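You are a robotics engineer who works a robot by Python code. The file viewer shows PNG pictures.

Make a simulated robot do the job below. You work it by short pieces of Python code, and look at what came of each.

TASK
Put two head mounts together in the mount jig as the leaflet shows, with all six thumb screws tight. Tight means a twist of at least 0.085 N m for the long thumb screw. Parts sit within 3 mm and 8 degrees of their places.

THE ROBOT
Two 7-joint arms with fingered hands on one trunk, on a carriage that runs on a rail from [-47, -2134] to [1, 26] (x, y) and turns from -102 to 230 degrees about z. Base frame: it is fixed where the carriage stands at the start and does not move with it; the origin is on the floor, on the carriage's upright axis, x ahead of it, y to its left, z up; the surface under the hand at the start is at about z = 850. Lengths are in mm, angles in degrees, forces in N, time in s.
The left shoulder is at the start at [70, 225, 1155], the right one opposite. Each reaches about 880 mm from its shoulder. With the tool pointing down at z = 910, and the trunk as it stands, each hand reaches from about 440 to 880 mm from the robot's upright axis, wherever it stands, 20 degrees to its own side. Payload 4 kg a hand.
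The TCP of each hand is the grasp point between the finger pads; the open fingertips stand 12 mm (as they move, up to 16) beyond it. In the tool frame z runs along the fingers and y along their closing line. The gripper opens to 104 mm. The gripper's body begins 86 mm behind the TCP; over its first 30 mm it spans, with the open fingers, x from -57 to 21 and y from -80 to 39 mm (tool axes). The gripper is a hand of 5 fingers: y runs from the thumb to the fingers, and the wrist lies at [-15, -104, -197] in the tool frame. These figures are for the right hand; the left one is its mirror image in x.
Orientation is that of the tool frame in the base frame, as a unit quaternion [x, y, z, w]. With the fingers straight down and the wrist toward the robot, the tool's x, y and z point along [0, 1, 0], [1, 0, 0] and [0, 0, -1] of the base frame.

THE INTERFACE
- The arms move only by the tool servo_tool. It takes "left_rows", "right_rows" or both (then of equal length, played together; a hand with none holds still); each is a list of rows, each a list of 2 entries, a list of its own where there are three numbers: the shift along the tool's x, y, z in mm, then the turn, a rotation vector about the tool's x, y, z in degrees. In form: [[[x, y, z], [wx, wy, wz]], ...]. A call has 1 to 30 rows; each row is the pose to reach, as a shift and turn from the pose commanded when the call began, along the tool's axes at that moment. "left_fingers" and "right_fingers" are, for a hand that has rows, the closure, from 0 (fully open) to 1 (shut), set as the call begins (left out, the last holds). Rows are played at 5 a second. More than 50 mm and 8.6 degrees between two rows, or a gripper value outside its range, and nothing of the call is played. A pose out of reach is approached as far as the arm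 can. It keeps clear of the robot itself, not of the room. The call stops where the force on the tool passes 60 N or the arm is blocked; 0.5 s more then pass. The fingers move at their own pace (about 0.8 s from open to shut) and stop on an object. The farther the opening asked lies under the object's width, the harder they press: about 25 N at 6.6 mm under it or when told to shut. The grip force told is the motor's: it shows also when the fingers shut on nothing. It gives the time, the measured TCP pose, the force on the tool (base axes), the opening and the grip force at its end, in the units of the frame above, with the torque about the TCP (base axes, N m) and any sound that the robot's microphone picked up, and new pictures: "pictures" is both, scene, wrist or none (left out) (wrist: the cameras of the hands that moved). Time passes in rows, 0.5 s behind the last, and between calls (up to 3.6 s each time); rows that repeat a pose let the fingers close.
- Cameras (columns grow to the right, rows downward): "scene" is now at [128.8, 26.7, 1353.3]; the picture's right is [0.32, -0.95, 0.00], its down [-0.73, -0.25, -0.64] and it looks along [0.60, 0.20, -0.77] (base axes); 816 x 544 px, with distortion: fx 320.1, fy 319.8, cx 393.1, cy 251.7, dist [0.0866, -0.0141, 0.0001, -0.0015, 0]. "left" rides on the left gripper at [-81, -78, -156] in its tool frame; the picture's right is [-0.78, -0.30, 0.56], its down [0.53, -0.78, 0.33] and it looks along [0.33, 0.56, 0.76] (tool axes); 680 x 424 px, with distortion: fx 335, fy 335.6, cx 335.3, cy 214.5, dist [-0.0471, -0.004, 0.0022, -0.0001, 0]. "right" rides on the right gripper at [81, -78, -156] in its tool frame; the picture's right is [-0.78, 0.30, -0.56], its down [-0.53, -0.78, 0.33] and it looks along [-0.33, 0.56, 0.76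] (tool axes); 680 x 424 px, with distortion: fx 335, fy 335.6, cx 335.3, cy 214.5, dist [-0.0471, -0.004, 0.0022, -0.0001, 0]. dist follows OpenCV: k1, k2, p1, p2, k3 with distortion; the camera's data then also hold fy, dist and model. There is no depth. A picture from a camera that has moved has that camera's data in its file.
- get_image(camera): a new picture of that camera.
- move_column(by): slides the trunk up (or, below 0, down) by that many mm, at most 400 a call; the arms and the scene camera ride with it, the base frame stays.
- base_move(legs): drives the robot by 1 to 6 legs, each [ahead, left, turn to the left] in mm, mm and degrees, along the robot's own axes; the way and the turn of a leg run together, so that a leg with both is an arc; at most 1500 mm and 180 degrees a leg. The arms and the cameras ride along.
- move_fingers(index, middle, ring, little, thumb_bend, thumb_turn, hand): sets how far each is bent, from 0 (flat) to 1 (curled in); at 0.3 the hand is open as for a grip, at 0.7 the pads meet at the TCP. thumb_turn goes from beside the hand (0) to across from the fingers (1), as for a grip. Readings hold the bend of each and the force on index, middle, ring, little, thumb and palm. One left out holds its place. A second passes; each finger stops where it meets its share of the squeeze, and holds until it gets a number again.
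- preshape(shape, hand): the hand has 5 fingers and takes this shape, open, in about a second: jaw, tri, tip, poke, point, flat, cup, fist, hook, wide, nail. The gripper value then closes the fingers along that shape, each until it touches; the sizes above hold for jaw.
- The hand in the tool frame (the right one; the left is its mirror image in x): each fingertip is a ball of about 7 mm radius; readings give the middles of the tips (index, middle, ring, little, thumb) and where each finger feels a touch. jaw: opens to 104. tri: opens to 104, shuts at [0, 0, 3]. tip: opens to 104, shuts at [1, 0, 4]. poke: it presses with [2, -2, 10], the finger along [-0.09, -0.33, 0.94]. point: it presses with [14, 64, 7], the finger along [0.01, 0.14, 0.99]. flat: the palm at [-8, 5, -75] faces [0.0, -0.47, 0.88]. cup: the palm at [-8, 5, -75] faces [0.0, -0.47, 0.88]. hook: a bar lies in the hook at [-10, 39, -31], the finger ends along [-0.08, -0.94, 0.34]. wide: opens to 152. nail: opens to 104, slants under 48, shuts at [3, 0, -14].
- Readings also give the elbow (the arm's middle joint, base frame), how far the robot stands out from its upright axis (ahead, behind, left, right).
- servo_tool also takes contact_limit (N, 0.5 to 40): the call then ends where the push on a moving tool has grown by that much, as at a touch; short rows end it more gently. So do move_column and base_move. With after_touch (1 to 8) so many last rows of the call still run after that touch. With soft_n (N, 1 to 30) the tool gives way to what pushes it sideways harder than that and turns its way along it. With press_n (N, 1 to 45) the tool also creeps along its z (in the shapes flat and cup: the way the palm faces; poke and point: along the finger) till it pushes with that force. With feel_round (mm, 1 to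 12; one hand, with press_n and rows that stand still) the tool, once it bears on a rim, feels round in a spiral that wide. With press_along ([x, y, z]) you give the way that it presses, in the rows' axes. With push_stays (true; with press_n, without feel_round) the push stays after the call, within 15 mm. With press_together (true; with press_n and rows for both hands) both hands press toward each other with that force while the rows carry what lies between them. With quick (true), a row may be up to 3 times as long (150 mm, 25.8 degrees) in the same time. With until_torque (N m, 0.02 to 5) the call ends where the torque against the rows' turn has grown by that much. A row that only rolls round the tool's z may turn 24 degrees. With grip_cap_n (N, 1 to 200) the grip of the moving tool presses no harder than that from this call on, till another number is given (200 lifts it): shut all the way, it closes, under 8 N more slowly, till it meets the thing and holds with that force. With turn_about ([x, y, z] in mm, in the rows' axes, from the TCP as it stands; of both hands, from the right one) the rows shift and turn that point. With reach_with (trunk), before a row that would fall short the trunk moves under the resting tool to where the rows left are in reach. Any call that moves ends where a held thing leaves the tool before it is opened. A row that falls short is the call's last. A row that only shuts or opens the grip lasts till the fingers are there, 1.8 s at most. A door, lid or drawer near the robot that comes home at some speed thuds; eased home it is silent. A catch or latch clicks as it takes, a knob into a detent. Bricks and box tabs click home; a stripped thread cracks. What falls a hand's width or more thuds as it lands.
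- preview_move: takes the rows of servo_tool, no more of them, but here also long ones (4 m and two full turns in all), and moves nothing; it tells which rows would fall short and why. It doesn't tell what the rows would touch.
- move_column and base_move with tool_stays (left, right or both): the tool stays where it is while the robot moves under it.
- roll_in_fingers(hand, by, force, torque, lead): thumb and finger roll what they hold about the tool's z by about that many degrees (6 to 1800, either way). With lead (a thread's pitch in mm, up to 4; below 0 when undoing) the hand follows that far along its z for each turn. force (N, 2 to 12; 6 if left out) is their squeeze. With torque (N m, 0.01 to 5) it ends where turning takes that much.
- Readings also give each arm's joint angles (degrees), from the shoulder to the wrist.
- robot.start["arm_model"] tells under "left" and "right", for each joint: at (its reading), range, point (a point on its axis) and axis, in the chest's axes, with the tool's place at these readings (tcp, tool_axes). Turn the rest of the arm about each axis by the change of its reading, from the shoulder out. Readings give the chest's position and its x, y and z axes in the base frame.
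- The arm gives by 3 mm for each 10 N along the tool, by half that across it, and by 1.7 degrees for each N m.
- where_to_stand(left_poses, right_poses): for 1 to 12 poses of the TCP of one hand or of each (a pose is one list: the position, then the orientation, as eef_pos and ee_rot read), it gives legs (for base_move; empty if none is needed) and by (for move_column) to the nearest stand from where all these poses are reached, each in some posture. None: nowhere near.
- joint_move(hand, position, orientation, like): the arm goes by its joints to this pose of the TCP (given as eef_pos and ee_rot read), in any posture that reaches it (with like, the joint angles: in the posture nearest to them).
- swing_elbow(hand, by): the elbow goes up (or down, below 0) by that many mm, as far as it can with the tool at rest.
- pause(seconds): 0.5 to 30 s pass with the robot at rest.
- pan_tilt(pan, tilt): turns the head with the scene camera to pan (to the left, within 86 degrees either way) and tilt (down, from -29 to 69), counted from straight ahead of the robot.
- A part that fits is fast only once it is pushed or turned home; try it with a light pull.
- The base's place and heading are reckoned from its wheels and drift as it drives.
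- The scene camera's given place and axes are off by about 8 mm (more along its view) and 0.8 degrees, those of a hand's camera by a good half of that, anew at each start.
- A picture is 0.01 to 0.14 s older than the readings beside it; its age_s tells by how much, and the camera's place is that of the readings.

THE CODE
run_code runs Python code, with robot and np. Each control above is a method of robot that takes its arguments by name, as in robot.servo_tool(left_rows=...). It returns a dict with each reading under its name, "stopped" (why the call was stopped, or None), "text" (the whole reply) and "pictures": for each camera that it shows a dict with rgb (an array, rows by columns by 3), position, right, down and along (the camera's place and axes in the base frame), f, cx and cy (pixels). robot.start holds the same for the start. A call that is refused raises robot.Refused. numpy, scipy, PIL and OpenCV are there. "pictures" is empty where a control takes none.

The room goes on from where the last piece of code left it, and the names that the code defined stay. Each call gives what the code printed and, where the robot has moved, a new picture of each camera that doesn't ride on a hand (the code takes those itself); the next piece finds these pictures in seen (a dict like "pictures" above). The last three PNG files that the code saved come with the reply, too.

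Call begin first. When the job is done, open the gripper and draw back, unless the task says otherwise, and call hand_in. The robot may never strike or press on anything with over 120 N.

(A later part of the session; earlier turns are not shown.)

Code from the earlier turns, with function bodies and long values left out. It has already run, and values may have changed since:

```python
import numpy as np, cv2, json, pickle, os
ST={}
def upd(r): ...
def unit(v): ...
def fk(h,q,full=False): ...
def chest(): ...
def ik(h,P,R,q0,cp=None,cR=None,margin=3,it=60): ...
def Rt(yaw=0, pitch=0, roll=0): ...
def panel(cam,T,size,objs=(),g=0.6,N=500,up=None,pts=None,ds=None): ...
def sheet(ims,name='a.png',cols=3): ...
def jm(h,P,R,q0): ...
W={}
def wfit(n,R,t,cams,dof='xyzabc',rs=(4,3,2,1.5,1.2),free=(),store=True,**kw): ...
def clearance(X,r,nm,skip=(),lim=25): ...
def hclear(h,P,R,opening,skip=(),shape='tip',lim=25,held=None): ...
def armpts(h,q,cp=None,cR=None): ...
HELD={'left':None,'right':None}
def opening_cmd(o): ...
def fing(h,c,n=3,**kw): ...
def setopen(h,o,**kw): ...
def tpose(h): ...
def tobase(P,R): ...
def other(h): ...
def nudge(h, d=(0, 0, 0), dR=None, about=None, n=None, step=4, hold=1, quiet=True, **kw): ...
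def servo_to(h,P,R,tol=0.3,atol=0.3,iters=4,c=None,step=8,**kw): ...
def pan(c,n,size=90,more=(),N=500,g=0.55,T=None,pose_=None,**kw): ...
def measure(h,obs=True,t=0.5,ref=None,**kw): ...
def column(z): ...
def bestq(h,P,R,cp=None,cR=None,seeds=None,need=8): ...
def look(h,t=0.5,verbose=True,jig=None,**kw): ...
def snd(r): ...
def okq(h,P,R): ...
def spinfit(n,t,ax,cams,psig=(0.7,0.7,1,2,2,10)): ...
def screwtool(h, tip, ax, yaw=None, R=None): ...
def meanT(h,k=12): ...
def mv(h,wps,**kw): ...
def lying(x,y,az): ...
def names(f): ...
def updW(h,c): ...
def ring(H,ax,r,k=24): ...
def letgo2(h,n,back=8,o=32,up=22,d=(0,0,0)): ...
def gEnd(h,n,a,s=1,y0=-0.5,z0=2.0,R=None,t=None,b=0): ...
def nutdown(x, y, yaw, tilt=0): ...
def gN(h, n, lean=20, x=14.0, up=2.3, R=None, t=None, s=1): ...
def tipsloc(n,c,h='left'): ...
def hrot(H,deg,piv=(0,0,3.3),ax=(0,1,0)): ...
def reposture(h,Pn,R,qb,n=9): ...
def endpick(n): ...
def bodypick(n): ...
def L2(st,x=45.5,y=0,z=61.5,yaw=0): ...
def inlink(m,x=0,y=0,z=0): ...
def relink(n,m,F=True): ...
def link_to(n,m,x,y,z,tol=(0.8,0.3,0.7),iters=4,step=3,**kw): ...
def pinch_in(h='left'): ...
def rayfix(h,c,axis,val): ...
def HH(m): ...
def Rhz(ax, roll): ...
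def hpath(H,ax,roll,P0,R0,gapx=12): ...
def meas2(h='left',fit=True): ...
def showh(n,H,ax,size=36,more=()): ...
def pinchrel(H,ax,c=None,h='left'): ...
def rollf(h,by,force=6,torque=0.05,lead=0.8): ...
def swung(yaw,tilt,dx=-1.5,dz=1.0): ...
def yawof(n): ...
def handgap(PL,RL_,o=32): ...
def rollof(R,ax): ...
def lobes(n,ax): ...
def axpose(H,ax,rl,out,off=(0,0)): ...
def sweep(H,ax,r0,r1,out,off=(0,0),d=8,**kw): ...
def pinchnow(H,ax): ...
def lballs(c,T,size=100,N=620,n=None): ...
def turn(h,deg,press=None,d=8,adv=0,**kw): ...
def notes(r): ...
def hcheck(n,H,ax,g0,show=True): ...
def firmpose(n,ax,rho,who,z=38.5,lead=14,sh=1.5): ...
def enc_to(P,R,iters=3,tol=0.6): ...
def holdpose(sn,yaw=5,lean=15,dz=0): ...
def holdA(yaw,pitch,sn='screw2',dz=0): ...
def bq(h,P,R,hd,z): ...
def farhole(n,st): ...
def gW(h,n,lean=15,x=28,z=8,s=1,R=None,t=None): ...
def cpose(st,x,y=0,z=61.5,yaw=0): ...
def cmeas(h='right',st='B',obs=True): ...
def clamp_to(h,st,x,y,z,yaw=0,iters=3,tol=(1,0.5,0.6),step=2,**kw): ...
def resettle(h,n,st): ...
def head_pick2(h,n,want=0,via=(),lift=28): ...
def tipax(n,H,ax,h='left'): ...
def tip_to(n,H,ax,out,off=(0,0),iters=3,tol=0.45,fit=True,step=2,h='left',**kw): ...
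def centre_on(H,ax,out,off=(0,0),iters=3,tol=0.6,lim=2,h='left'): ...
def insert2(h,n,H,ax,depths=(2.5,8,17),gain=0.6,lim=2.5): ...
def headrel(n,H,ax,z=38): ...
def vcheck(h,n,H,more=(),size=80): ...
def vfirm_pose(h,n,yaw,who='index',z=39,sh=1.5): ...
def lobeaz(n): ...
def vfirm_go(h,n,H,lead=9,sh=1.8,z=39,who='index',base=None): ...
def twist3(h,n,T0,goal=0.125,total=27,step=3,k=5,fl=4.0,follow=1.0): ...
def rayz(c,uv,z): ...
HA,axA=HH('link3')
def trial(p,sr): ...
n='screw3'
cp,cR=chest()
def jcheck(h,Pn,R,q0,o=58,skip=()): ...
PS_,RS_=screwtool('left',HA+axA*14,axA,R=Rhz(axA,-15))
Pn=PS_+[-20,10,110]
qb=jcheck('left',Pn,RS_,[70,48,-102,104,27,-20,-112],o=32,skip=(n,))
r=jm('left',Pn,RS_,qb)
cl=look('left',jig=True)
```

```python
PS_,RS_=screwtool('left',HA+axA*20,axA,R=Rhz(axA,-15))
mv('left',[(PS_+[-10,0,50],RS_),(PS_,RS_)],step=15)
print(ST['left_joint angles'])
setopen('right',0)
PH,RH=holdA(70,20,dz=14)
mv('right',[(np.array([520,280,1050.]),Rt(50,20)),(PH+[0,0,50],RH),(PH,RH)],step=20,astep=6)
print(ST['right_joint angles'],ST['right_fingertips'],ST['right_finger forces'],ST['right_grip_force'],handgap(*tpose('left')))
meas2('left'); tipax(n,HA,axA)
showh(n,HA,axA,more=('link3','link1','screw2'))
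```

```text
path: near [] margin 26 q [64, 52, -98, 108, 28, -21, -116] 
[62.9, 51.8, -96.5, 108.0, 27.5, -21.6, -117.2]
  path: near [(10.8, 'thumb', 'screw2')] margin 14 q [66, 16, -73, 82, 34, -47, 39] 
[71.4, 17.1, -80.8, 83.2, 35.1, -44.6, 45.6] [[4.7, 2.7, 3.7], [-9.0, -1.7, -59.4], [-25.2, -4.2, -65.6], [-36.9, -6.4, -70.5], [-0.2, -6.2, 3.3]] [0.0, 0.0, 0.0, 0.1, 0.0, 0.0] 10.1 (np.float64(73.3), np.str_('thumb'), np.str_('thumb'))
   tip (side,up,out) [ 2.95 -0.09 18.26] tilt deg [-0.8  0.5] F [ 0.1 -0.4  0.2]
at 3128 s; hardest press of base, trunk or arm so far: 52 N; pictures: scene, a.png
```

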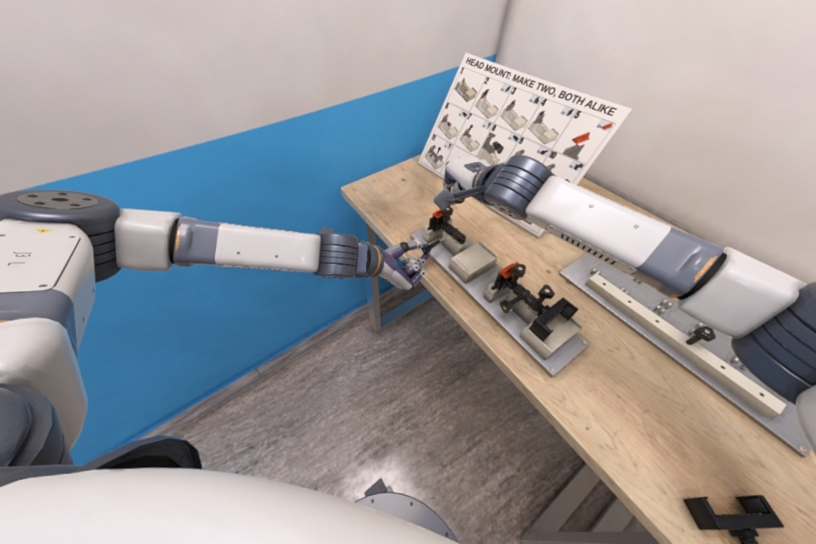

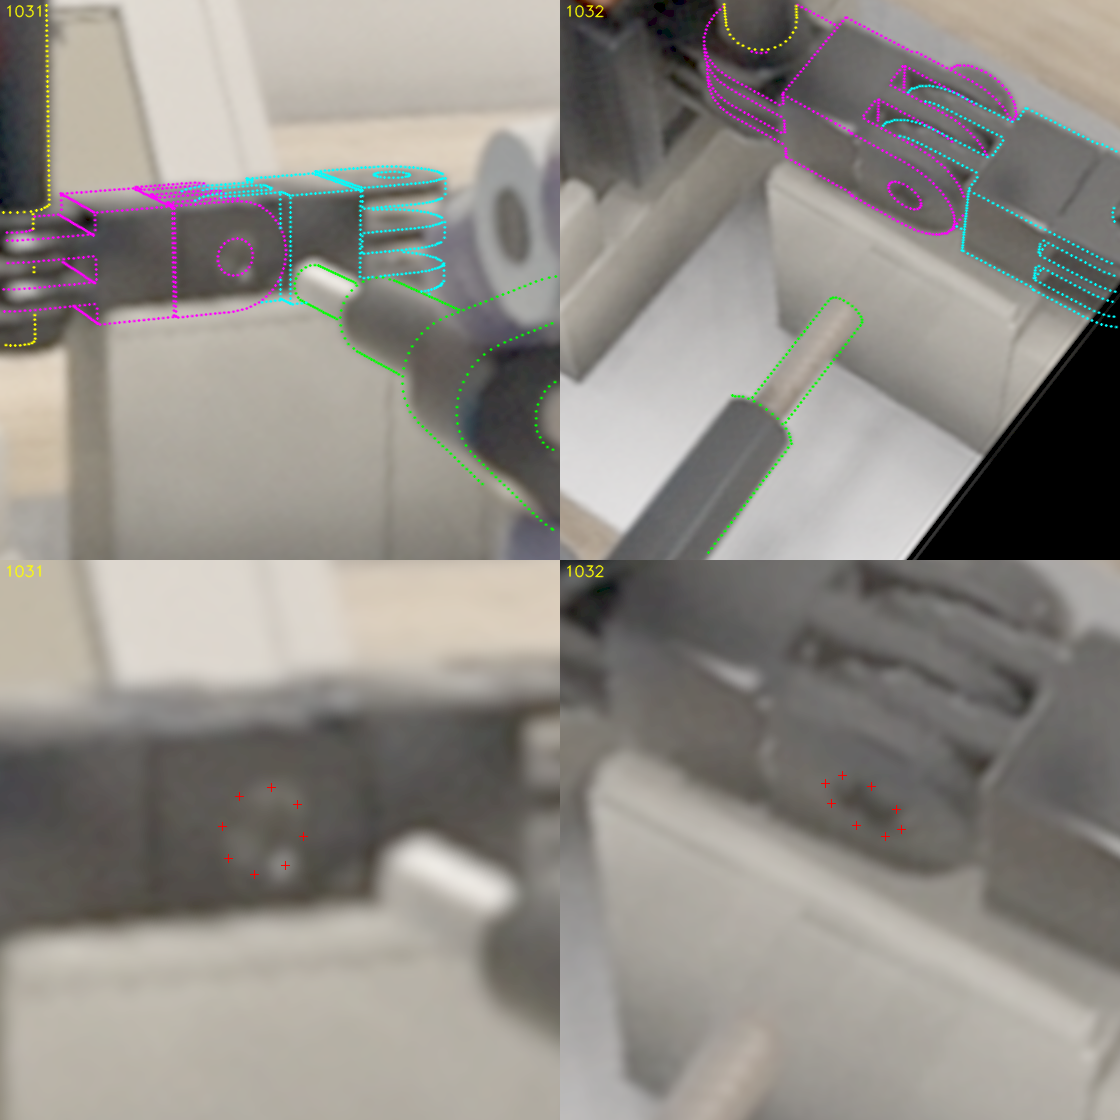

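```python
def holdA(yaw,pitch,sn='screw2',dz=0):
    R=Rt(yaw,pitch); top=W[sn][1]+np.array([0,0,43.9+7+dz])
    return top-R@np.array([0.5,-5.5,3.3]),R
co=measure.co; wfit('screw2',*W['screw2'],[co,measure.c],psig=(0.6,0.6,0.2,0.8,0.8,4),rs=(2,1.5,1.2))
PH,RH=holdA(70,20,dz=5)
c=servo_to('right',PH,RH,tol=0.9,atol=1,c=co,contact_limit=3,iters=2)
F0=meanT('right',3)[1]
r=nudge('right',(0,0,-12),step=0.7,contact_limit=7,hold=2); notes(r)
print(meanT('right',3)[1]-F0,ST['right_finger forces'],ST['right_touch'],ST['right_fingertips'][0],ST['right_fingertips'][4])
meas2('left'); tipax(n,HA,axA)
sheet([pan(c,'screw2',130,more=('link3','link1','base1','latch2','screw3'),N=620,T=W['screw2'][1]+[0,-10,10],g=0.45) for c in (measure.c,measure.co)],'a.png',2)
```

```text
screw2 fit n=254 good=0.29 rms=0.25 t=[495.35 452.08 919.62] eul=[-0.3 -1.2 62.6] sd=[0.32 0.19 0.15 0.34 0.52 1.98]
   servo 1032 n 695 err [ 0.93  1.88 -7.78] 0.19
   servo 1033 n 691 err [-0.25 -1.26 -0.55] 0.21
   servo end 1034 [ 0.17 -0.07  0.24] 0.51
t=3135.7 stop=stopped in row 17 (right hand): the force on the tool changed by as much as was asked | right p=[497.0, 456.7, 978.3] F=[-0.7, -0.4, 1.5] T=[0.0, 0.01, -0.01] open=0.0 grip=10.3 ff=[0.0, 0.0, 0.1, 0.1, 0.0, 0.0]
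   hardest press of base, trunk or arm so far: 52 N
   !! ["stopped in row 17 (right hand): the force on the tool changed by as much as was asked; the commanded pose now lies on the row's line, as far along as the tool got"]
[-1.5   -0.267  3.333] [0.0, 0.0, 0.0, 0.1, 0.0, 0.1] [[-1.4, 10.3, 2.5], None, None, None, [-0.7, -10.4, 3.4]] [5.2, 2.8, 3.7] [-0.8, -4.7, 3.2]
   tip (side,up,out) [ 2.69 -0.27 18.58] tilt deg [-0.6  0.5] F [ 0.1 -0.1 -0.1]
at 3138 s; hardest press of base, trunk or arm so far: 52 N; pictures: scene, a.png
```

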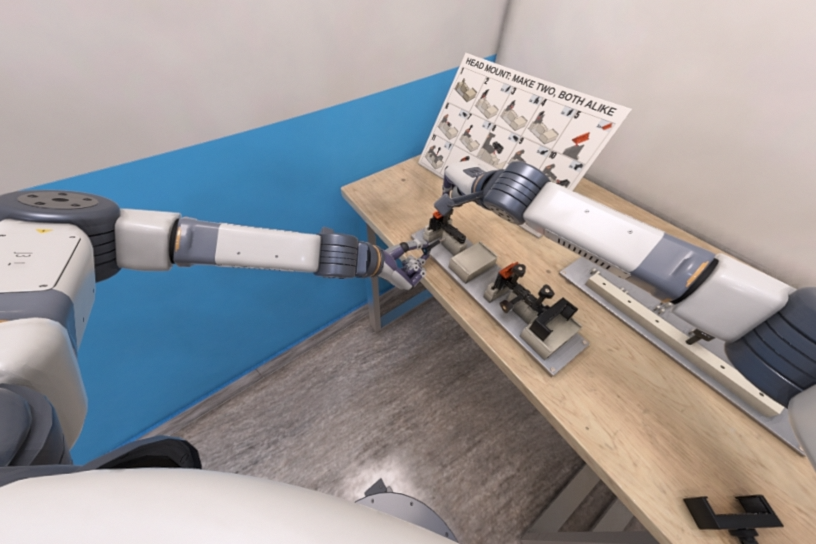

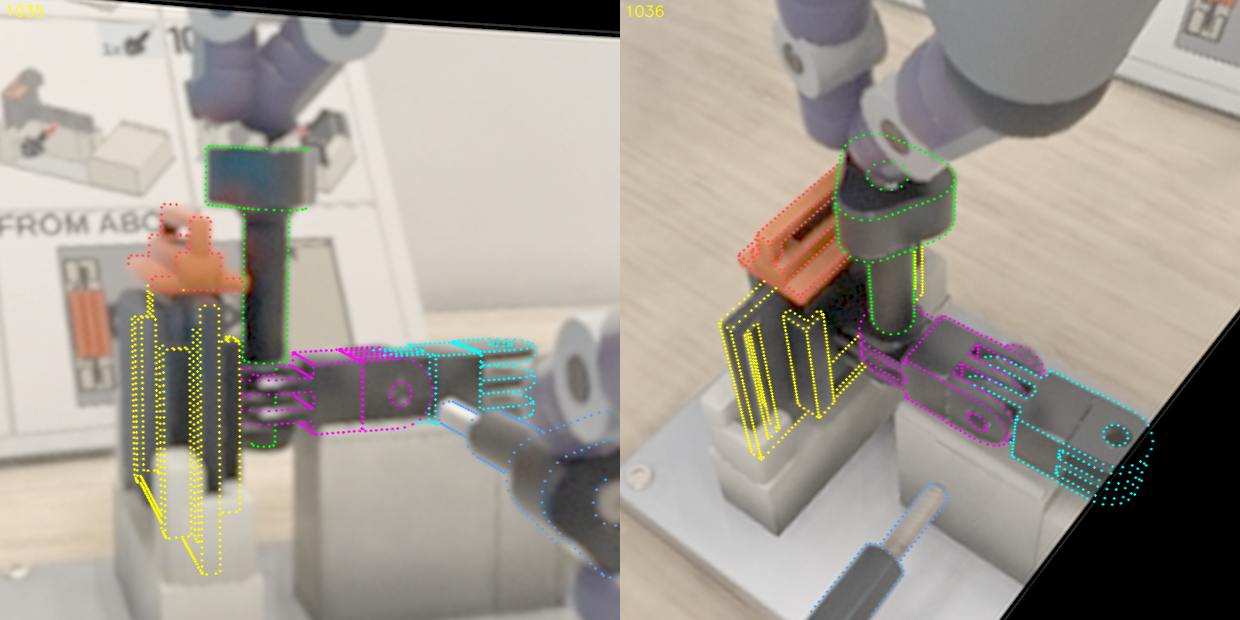

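```python
for i in range(3):
    F=meanT('right',3)[1]-F0
    if F[2]>7.5: break
    r=nudge('right',(0,0,-1.3),step=0.7,hold=2); notes(r)
print('hold',(meanT('right',3)[1]-F0).round(1),ST['right_finger forces'],ST['right_fingertips'][0],ST['right_fingertips'][4])
r=tip_to(n,HA,axA,4.0,contact_limit=2.5); print(r and r['stopped'])
showh(n,HA,axA,more=('link3','link1','screw2'))
```

```text
hold [-1.2  0.5  8.7] [0.0, 0.0, 0.0, 0.0, 0.1, 0.0] [5.2, 2.8, 3.7] [-0.9, -4.3, 2.6]
   tip (side,up,out) [ 3.09  0.17 18.99] tilt deg [-0.6  0.4] F [-0.2  0.1 -0.2]
   tip (side,up,out) [-1.59 -0.26  2.53] tilt deg [-0.8  0.3] F [ 0.7 -0.   0.2]
   tip (side,up,out) [-0.27 -0.39  4.28] tilt deg [-0.   0.3] F [-0.  -0.   0.3]
   tip (side,up,out) [0.79 0.24 3.98] tilt deg [0.3 0.1] F [-0.2  0.2  0.1]
None
at 3153 s; hardest press of base, trunk or arm so far: 52 N; pictures: scene, a.png
```

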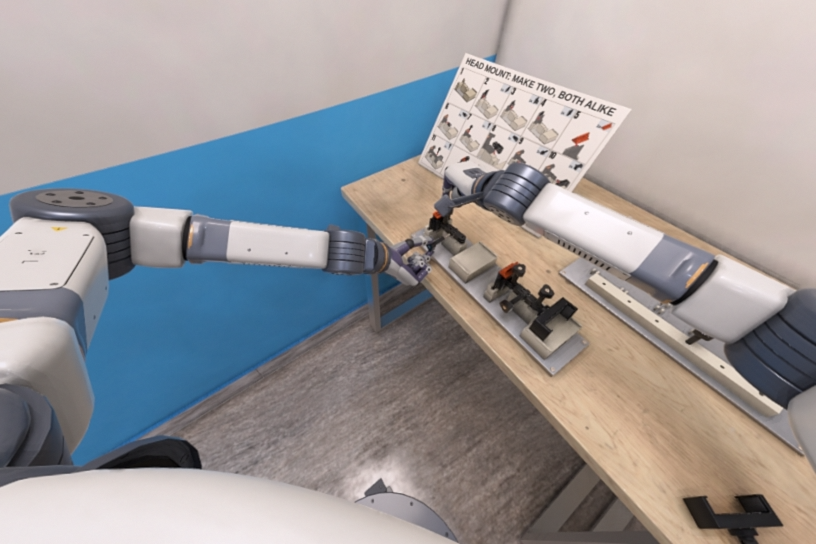

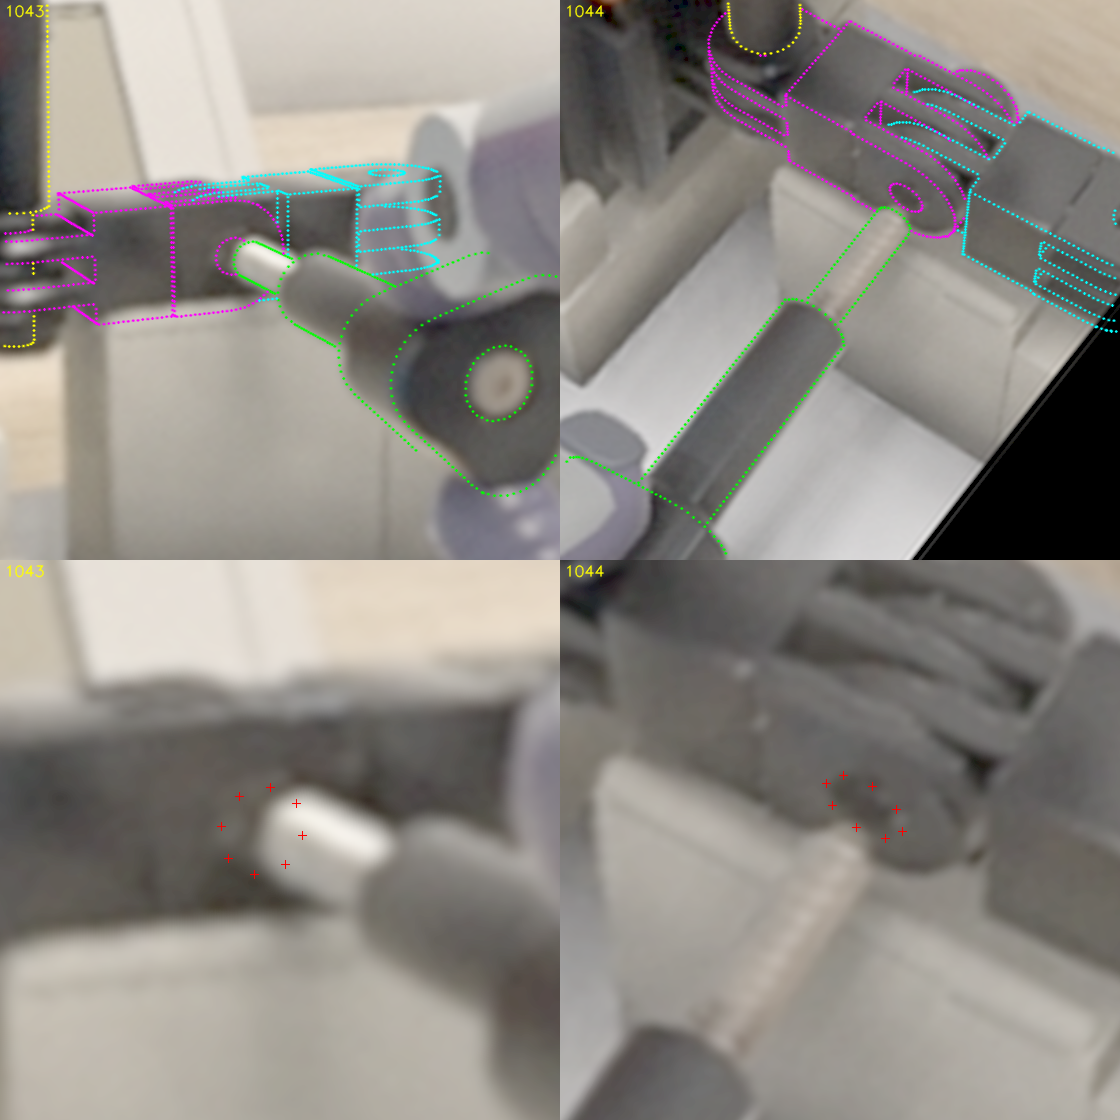

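```python
d=insert2('left',n,HA,axA,depths=(2.5,8),gain=0.6,lim=2.2)
print(ST['left_mean force'],ST['left_finger forces'],ST['right_mean force'])
showh(n,HA,axA,more=('link3','link1','screw2'))
```

```text
tip (side,up,out) [0.79 0.24 3.98] tilt deg [0.3 0.1] F [-0.2  0.2  0.1]
   tip (side,up,out) [ 0.58  0.32 -1.26] tilt deg [1.  0.4] F [0.2 0.1 0.2]
   tip (side,up,out) [ 0.53  0.87 -8.47] tilt deg [ 1.  -0.3] F [-0.1  0.   0.2]
[-0.21, 0.13, 0.04] [5.6, 0.0, 0.0, 0.0, 5.9, 0.0] [-0.94, -0.46, 7.51]
at 3158 s; hardest press of base, trunk or arm so far: 52 N; pictures: scene, a.png
```

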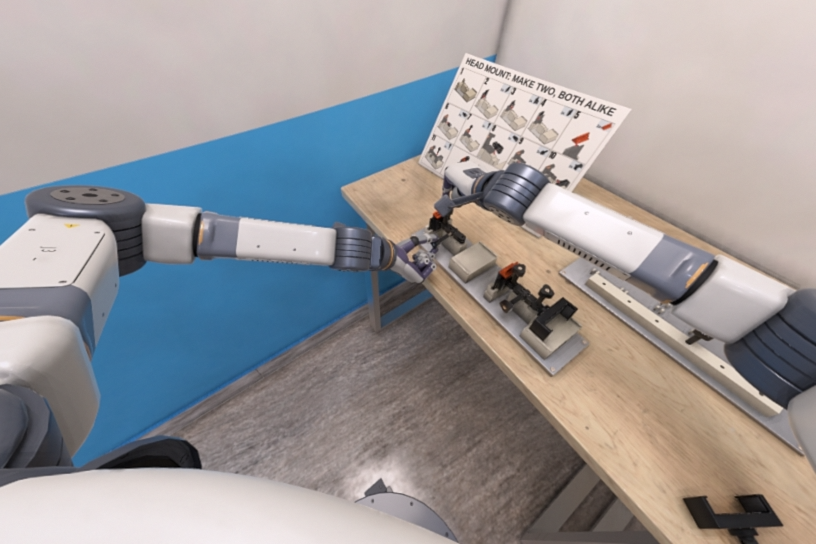

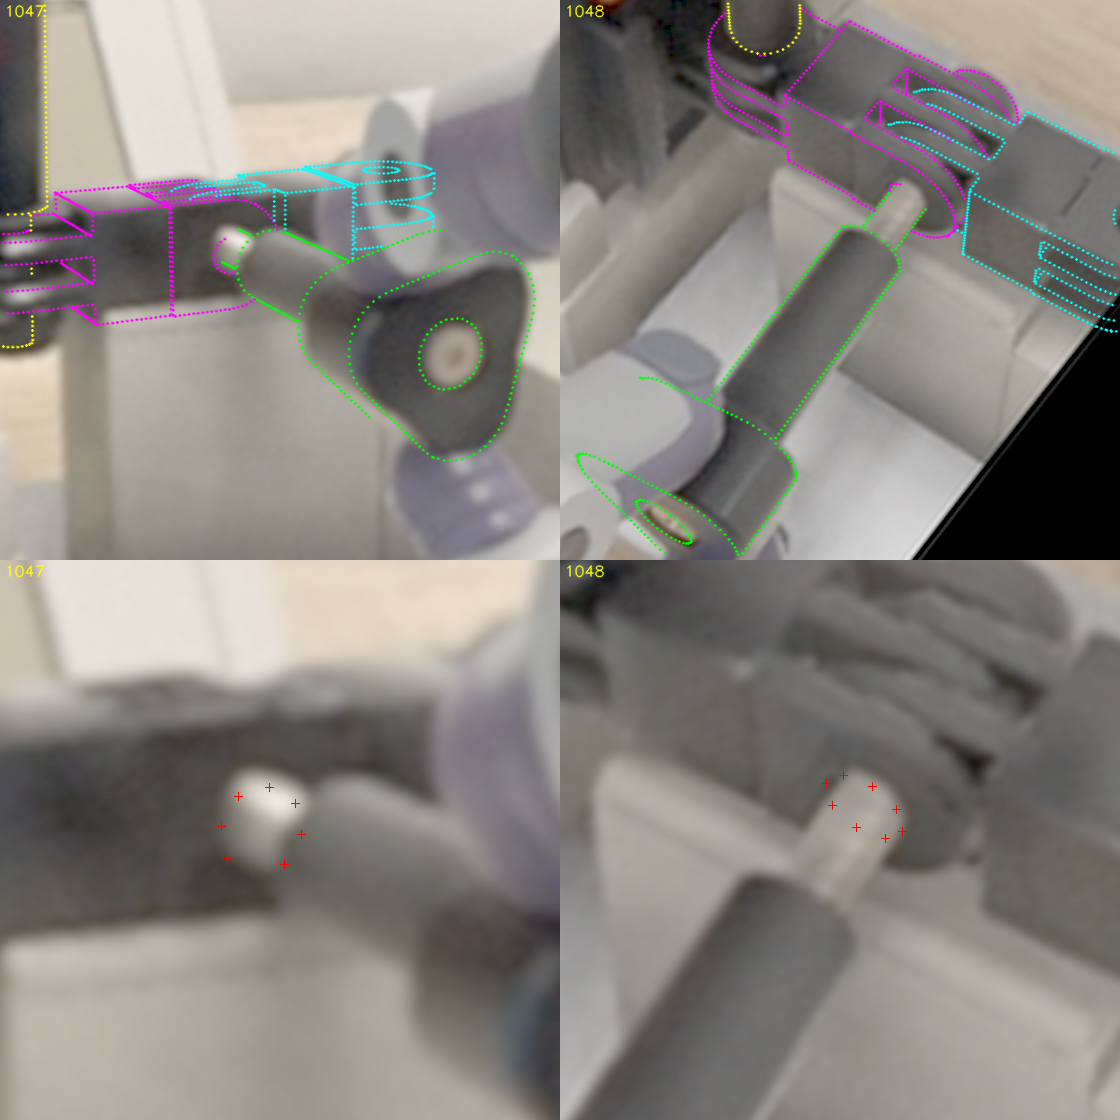

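```python
d=insert2('left',n,HA,axA,depths=(18,),gain=0.7,lim=2.2)
print(ST['left_mean force'],ST['left_finger forces'],ST['right_mean force']); pinchrel(HA,axA,measure.c); headrel(n,HA,axA)
showh(n,HA,axA,more=('link3','link1','screw2'))
```

```text
tip (side,up,out) [ 0.53  0.87 -8.47] tilt deg [ 1.  -0.3] F [-0.1  0.   0.2]
t=3160.7 stop=stopped in row 9 (left hand): the force on the tool changed by as much as was asked | left p=[442.1, 426.9, 910.9] F=[-0.6, -0.7, 1.3] T=[0.0, -0.04, 0.0] open=16.8 grip=8.7 ff=[6.3, 0.1, 0.1, 0.0, 7.7, 0.1]
   hardest press of base, trunk or arm so far: 52 N
   !! ["stopped in row 9 (left hand): the force on the tool changed by as much as was asked; the commanded pose now lies on the row's line, as far along as the tool got"]
   stopped
   tip (side,up,out) [  0.22  -0.05 -14.68] tilt deg [-0.6 -0.1] F [0.2 0.7 1.8]
[-1.8, -0.18, 0.74] [7.2, 0.0, 0.0, 0.0, 8.1, 0.0] [-0.19, 0.14, 2.71]
   pinch (side,up,out) [-1.55 -1.27 41.2 ] tool tilt [0.8 1.2]
   head (side,up,out) [-0.38 -0.16 41.32] gap 3.32
at 3161 s; hardest press of base, trunk or arm so far: 52 N; pictures: scene, a.png
```

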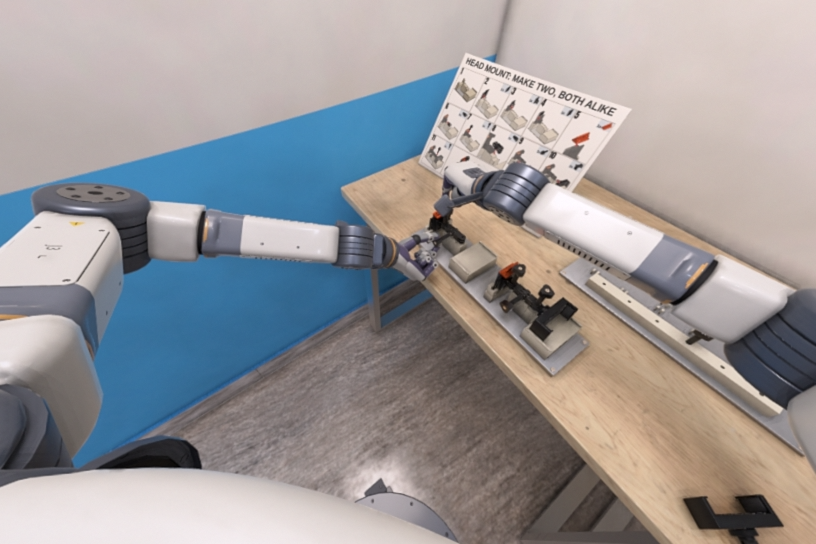

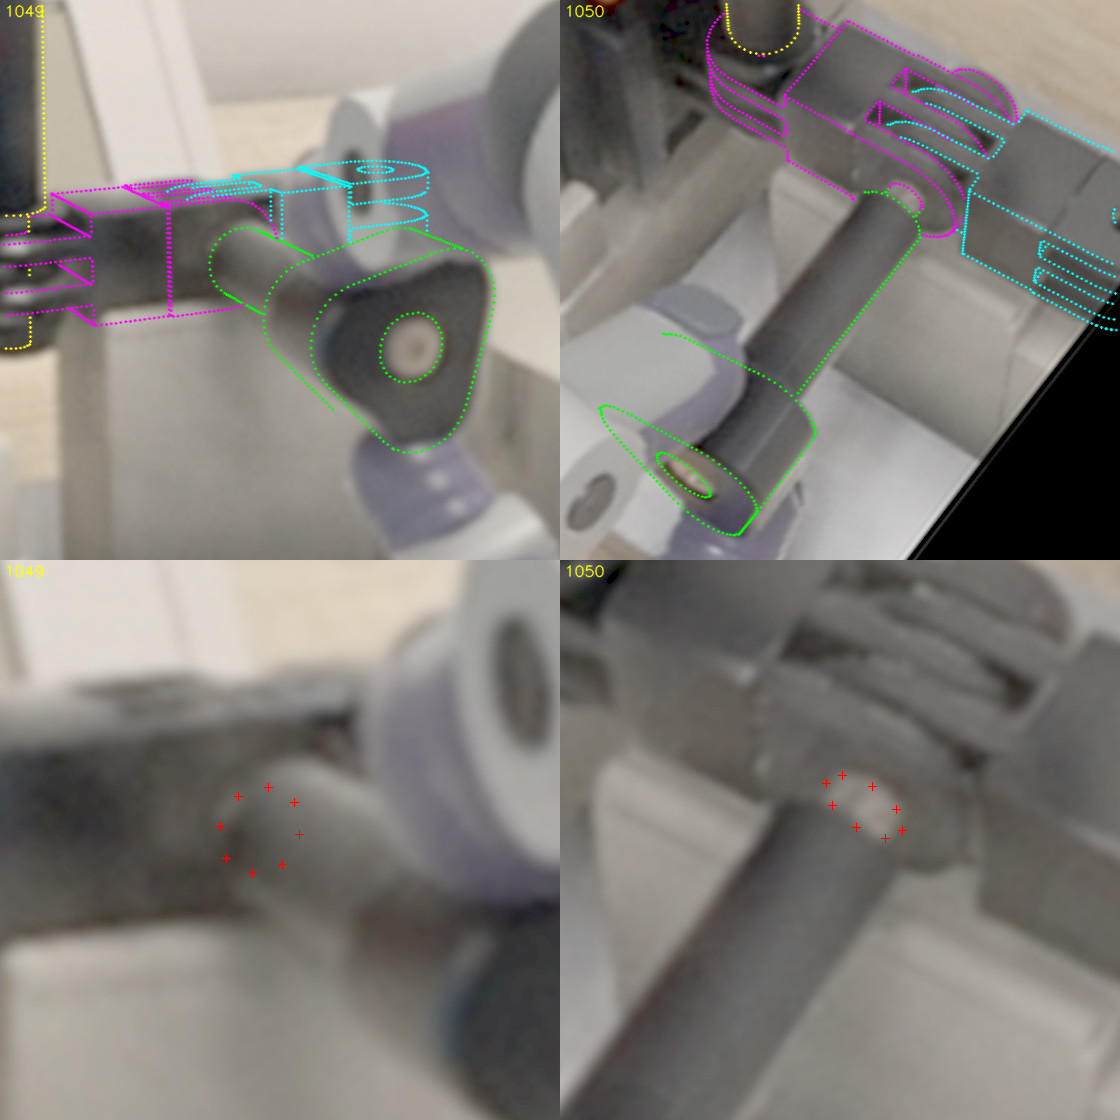

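```python
ax=axA
def rehold(want=8.0,verbose=True):
    for i in range(4):
        F=meanT('right',2)[1]-F0
        if F[2]>want: break
        r=nudge('right',(0,0,-1.0),step=0.7,hold=2); notes(r)
    if verbose: print('   hold',F.round(1),ST['right_fingertips'][4])
rehold()
nH,Rh,th=HELD['left']; piv=th+Rh[:,2]*38; print('pivot',piv.round(2),'axis in tool',Rh[:,2].round(3))
def turn2(h,deg,piv,axt=(0,0,1.),press=None,d=5,**kw):
    k=int(np.ceil(abs(deg)/d)); a=unit(np.array(axt,float)); rows=[[[0,0,0],[float(v) for v in a*deg*f]] for f in list(np.linspace(0,1,k+1)[1:])+[1]]
    if press: kw['press_n']=press
    r=robot.servo_tool(**{h+'_rows':rows},turn_about=[float(v) for v in piv],**kw); upd(r); snd(r); notes(r)
    print('   turn',deg,r['stopped'],'roll %.0f'%rollof(tpose(h)[1],ax),'F',ST[h+'_wrist_force'],'T',ST[h+'_wrist_torque'],'ff',[ST[h+'_finger forces'][i] for i in (0,4)],'Fr',ST[other(h)+'_wrist_force'],'q',ST[h+'_joint angles'])
    return r
for i in range(2):
    r=turn2('left',25,piv,-Rh[:,2],press=2)
    print(tpose('left')[0].round(1),ST['left_elbow'])
meas2('left'); tipax(n,HA,axA); pinchrel(HA,axA,measure.c); headrel(n,HA,axA)
showh(n,HA,axA,more=('link3','link1','screw2'))
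```

```text
hold [-1.5 -0.9  7.7] [-0.9, -4.3, 2.6]
pivot [ 0.82 -1.08  3.54] axis in tool [-0.03   0.016 -0.999]
   turn 25 None roll 10 F [-1.9, 0.1, 0.3] T [-0.04, -0.04, 0.02] ff [7.6, 8.8] Fr [-1.2, -0.5, 8.3] q [61.5, 43.5, -95.3, 106.4, 8.5, -41.9, -119.2]
[443.7 426.  911.7] [-15.1, 534.6, 1116.4]
   turn 25 None roll 35 F [-2.2, 0.8, 1.1] T [0.0, -0.02, 0.0] ff [11.4, 12.8] Fr [-2.2, -0.5, 7.1] q [60.3, 38.6, -99.4, 106.0, -8.2, -59.2, -125.8]
[443.9 426.2 910.9] [6.3, 526.4, 1099.5]
   tip (side,up,out) [ -0.07   0.88 -15.75] tilt deg [ 0.1 -1. ] F [-0.4  0.9  2.2]
   pinch (side,up,out) [-1.52 -0.09 39.96] tool tilt [ 1.4 -0.3]
   head (side,up,out) [ 0.08 -0.06 40.24] gap 2.25
at 3173 s; hardest press of base, trunk or arm so far: 52 N; pictures: scene, a.png
```

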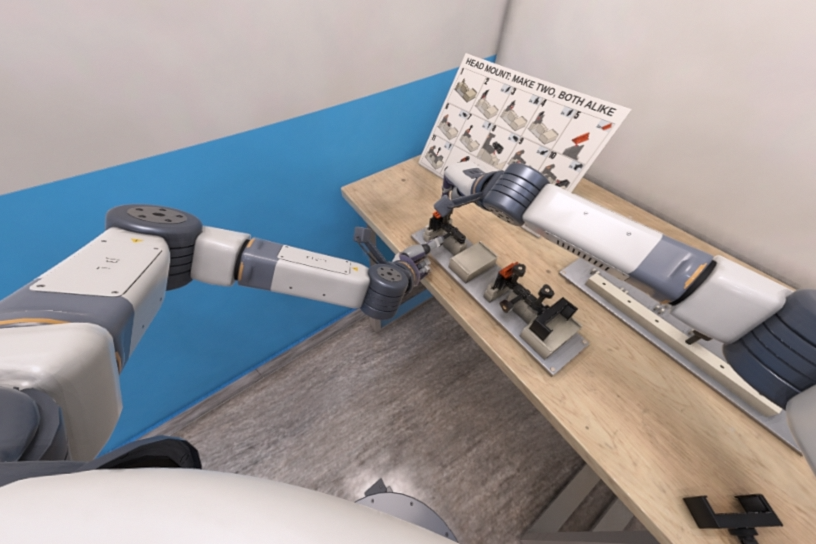

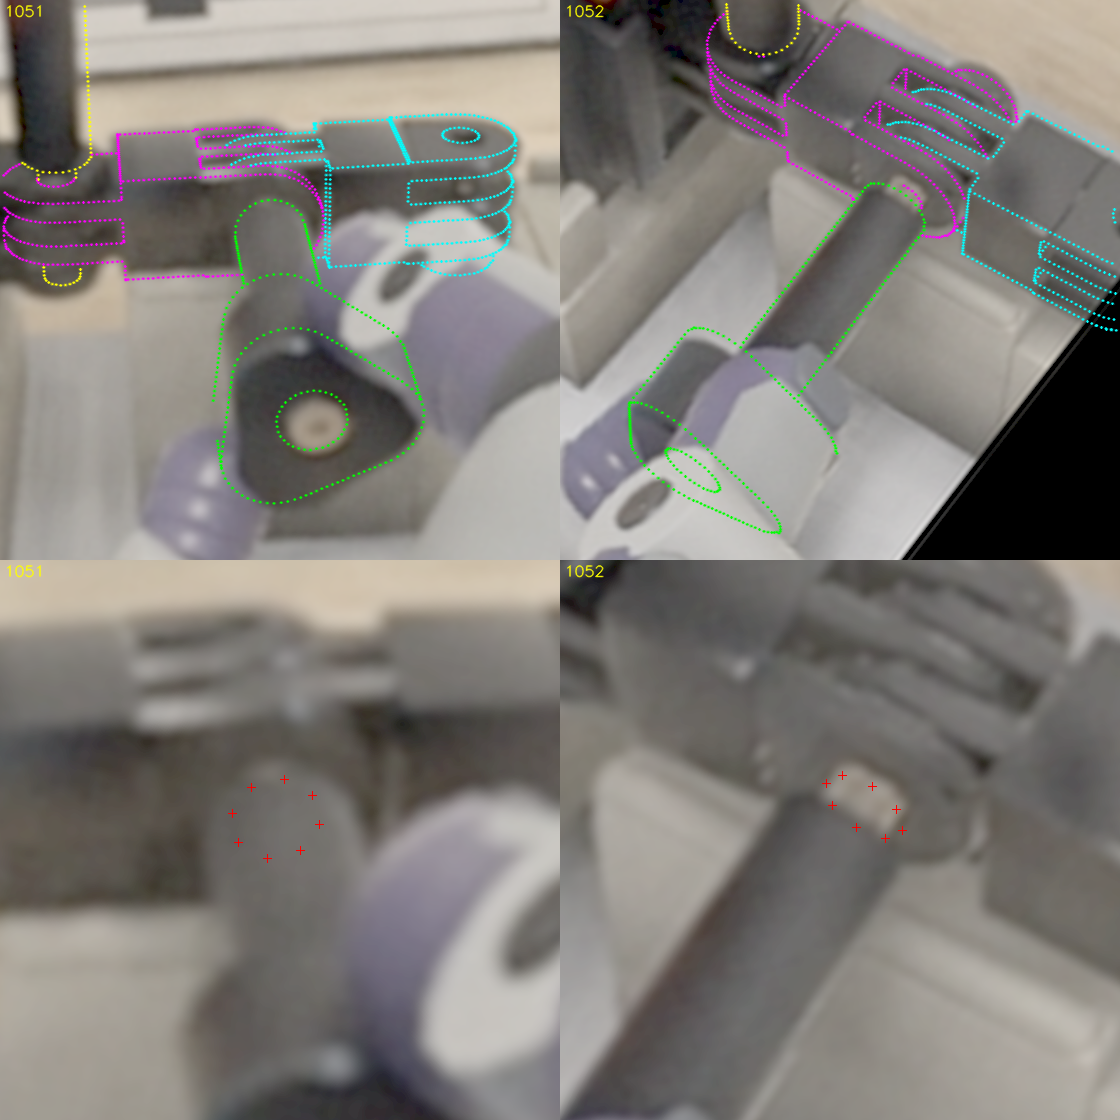

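```python
co0=measure.co
r=nudge('left',axA*2.8,step=0.7,contact_limit=4,hold=2); notes(r)
F=meanT('left',3)[1]; print('F',F.round(2),'Fr',ST['right_mean force'])
meas2('left'); tipax(n,HA,axA)
sheet([panel(c,HA+axA*3,50,g=0.45,N=600,pts=ring(HA,axA,2.9,8)) for c in (co0,measure.co)],'a.png',2)
```

```text
t=3174.5 stop=stopped in row 6 (left hand): the force on the tool changed by as much as was asked | left p=[442.5, 426.5, 911.3] F=[0.7, 0.9, 0.0] T=[-0.03, -0.02, -0.01] open=16.6 grip=10.4 ff=[8.3, 0.0, 0.0, 0.0, 8.6, 0.0]
   hardest press of base, trunk or arm so far: 52 N
   mean F [2.83, 1.58, 0.21]
   !! ["stopped in row 6 (left hand): the force on the tool changed by as much as was asked; the commanded pose now lies on the row's line, as far along as the tool got"]
F [0.1  0.97 0.53] Fr [-0.64, -0.29, 3.42]
hfit screw3 good 0.20 pinch in part [ 1.3  -0.85 38.28] change rot [-0.4  1.   1.9] pos [ 0.82 -0.04  0.  ] sd [0.25 0.35 0.35 0.64 0.48 2.58] {}
   tip (side,up,out) [  0.33   0.48 -14.27] tilt deg [-0.6 -0.2] F [-0.6  0.4 -0.2]
at 3177 s; hardest press of base, trunk or arm so far: 52 N; pictures: scene, a.png
```

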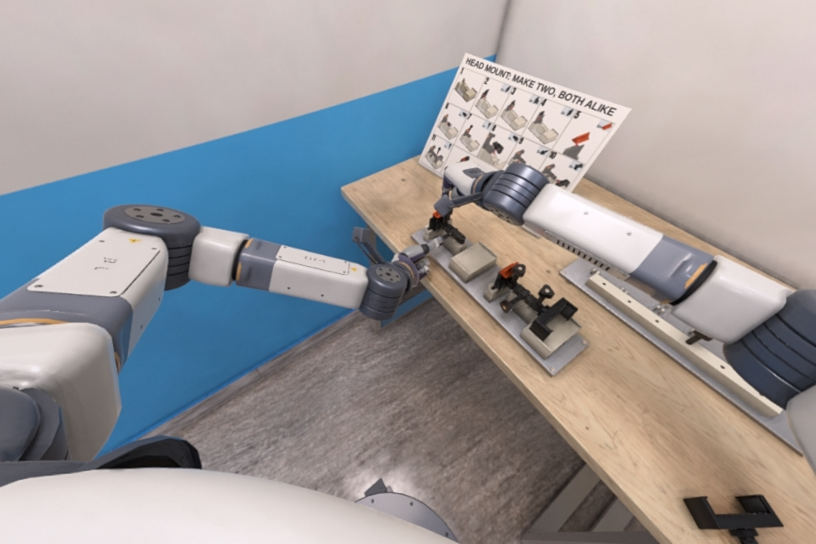

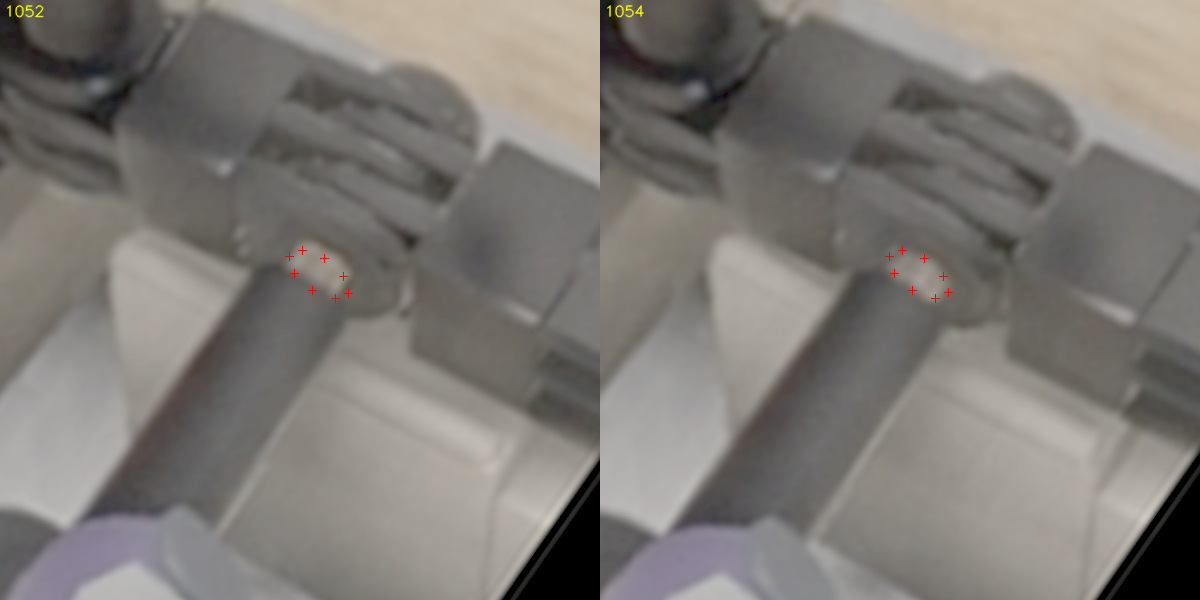

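```python
rehold()
r=fing('left',opening_cmd(29),5,grip_cap_n=10); snd(r); HELD['left']=None
def hcheck(n,H,ax,g0,show=True,more=('link3','link1'),size=90):
    cr=look('right',verbose=False,jig=True); cl=look('left',verbose=False,jig=True)
    spinfit(n,H+ax*g0,ax,[cl,cr]); d=headrel(n,H,ax); pinchrel(H,ax,cl); print('   ',[l for l in lobes(n,ax) if -75<l[0]<75])
    if show: sheet([pan(c,n,size,more=more,N=620,T=H+ax*20,g=0.45) for c in (cl,cr)],'a.png',2)
    measure.c,measure.co=cl,cr
    return d
d=hcheck(n,HA,axA,3.3,show=False)
cl=centre_on(HA,axA,d[2]+0.5,off=d[:2],tol=0.6,lim=3)
d=hcheck(n,HA,axA,3.3); print(ST['right_mean force'])
```

```text
hold [-1.5 -0.2  5.5] [-2.0, -4.6, 1.4]
screw3 score 0.27 shoulder [484.17 424.53 912.08] axis [-0.999 -0.022  0.027] lobe az 88.7
   head (side,up,out) [ 0.49  0.97 41.61] gap 3.63
   pinch (side,up,out) [-1.46  0.98 42.27] tool tilt [ 1.3 -0.4]
    [(np.float64(-30.4), 'thumb'), (np.float64(29.6), 'index')]
   pinch (side,up,out) [-1.46  0.92 42.25] tool tilt [ 1.3 -0.4]
   pinch (side,up,out) [ 0.61  0.63 41.25] tool tilt [ 1.4 -0.4]
screw3 score 0.26 shoulder [484.56 424.54 912.19] axis [-1.    -0.014  0.004] lobe az 90.4
   head (side,up,out) [ 0.18  0.23 41.23] gap 3.23
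   pinch (side,up,out) [ 0.51  0.62 41.25] tool tilt [ 1.4 -0.4]
    [(np.float64(-30.3), 'thumb'), (np.float64(29.7), 'index')]
[-0.83, -1.15, 7.94]
at 3190 s; hardest press of base, trunk or arm so far: 52 N; pictures: scene, a.png
```

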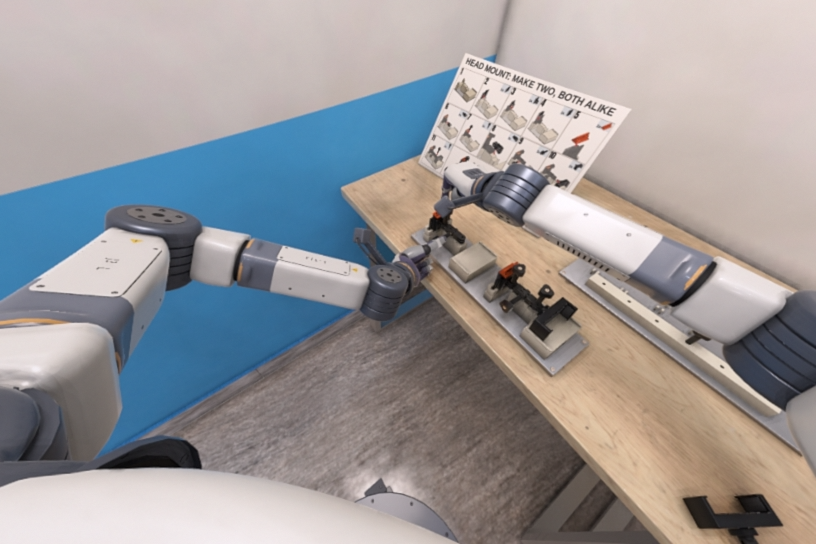

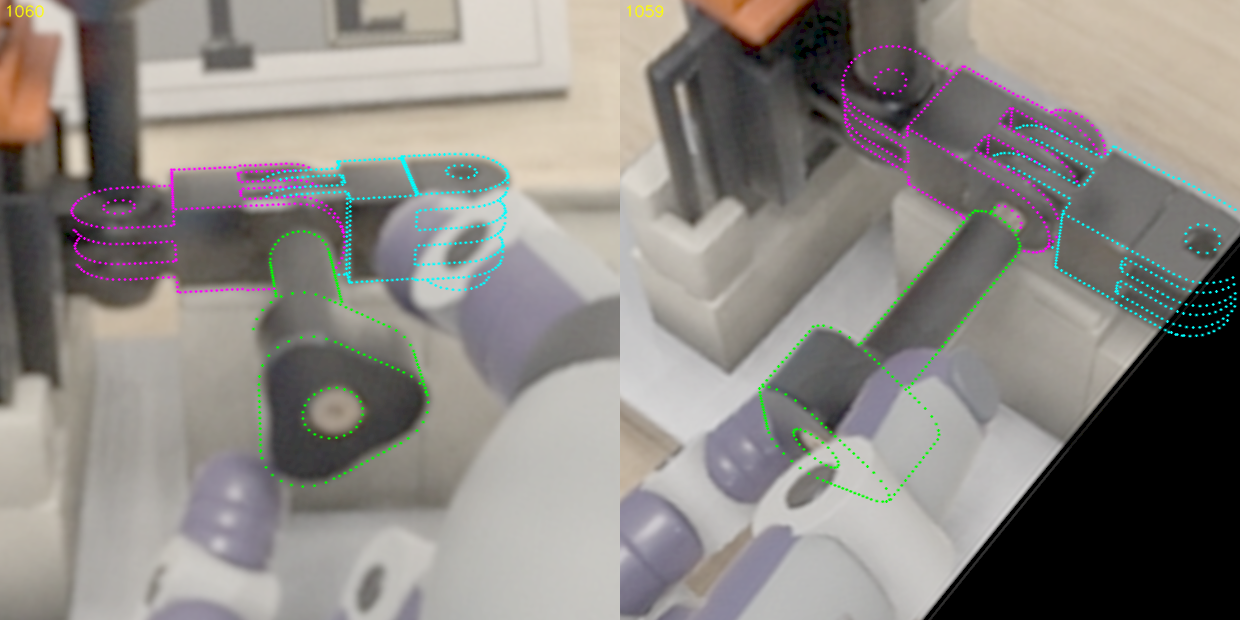

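```python
r=rollf('left',360); notes(r); print(ST['right_wrist_force'])
d=hcheck(n,HA,axA,2.5,size=150,more=('link3','link1','screw2','latch2','base1')); print(ST['right_mean force'],ST['right_fingertips'][4])
```

```text
time: 3214.2 | left_eef_pos: [441.8, 423.3, 912.3] | left_mean force: [0.15, 0.58, -0.22] | left_opening: 22.9 | left_joint angles: [60.2, 38.6, -99.4, 106.5, -8.4, -59.6, -125.8] | fingers rolled: 361.0 | strokes: 11
[-1.6, -1.5, 6.3]
screw3 score 0.19 shoulder [484.84 424.91 912.49] axis [-1.     0.021  0.022] lobe az 73.7
   head (side,up,out) [-1.51  1.2  40.92] gap 2.95
   pinch (side,up,out) [ 0.66  0.8  40.79] tool tilt [ 1.4 -0.4]
    [(np.float64(-64.7), 'index'), (np.float64(-4.6), 'thumb'), (np.float64(55.3), 'index')]
[-1.15, -1.34, 6.3] [-2.4, -2.3, 1.0]
at 3215 s; hardest press of base, trunk or arm so far: 52 N; pictures: scene, a.png
```

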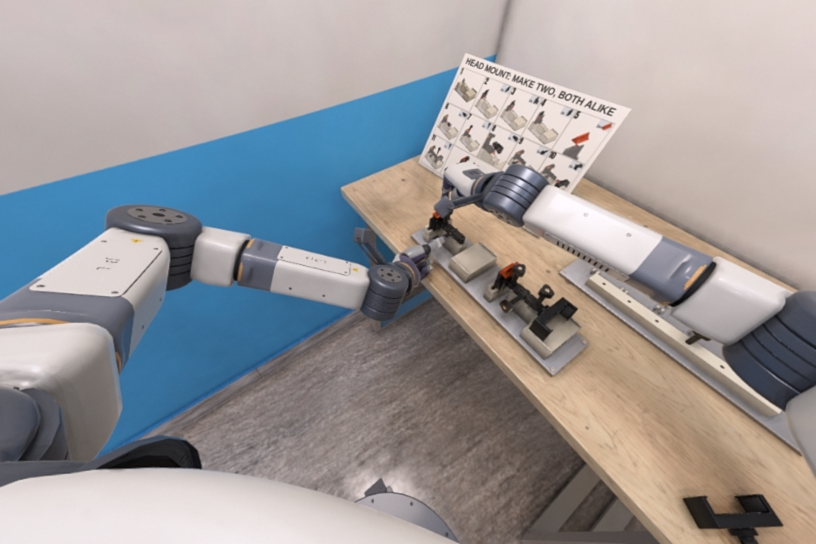

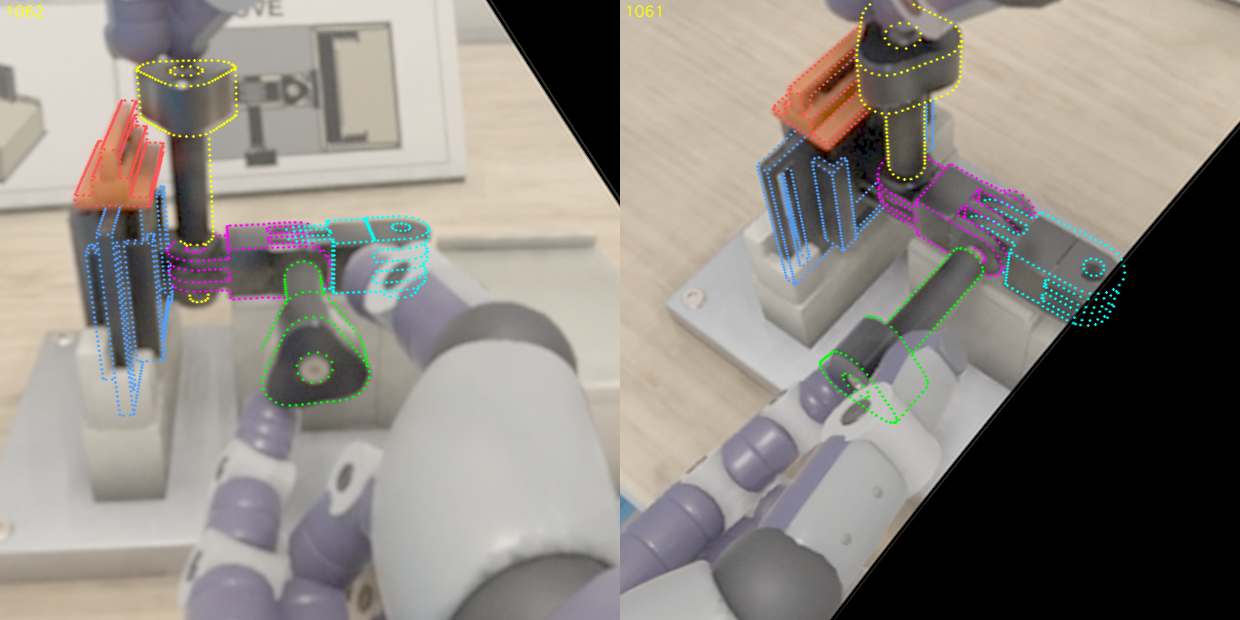

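```python
cl=centre_on(HA,axA,40.6,off=(-0.8,0.9),tol=0.6,lim=3,iters=2)
r=rollf('left',480); notes(r); print(ST['right_wrist_force'])
d=hcheck(n,HA,axA,1.8,size=100,more=('link3','link1','screw2')); print(ST['right_mean force'],ST['right_fingertips'][4])
```

```text
pinch (side,up,out) [ 0.62  0.82 40.84] tool tilt [ 1.4 -0.4]
   pinch (side,up,out) [-0.19  1.04 39.61] tool tilt [ 1.4 -0.4]
   pinch (side,up,out) [-1.6   0.69 41.39] tool tilt [ 1.4 -0.4]
time: 3248.5 | left_eef_pos: [443.1, 426.5, 911.9] | left_mean force: [0.32, 0.21, -0.13] | left_opening: 23.5 | left_joint angles: [60.3, 38.7, -99.4, 106.1, -8.3, -59.1, -125.8] | fingers rolled: 481.0 | strokes: 14
[-1.0, -0.8, 4.0]
screw3 score 0.29 shoulder [486.33 424.68 912.31] axis [-1.     0.025  0.007] lobe az 88.3
   head (side,up,out) [-1.41  0.44 39.44] gap 1.46
   pinch (side,up,out) [-2.21  0.36 39.92] tool tilt [ 1.4 -0.4]
    [(np.float64(-52.2), 'thumb'), (np.float64(7.8), 'index'), (np.float64(67.8), 'thumb')]
[-0.6, -0.82, 4.71] [-3.5, -2.3, 0.8]
at 3250 s; hardest press of base, trunk or arm so far: 52 N; pictures: scene, a.png
```

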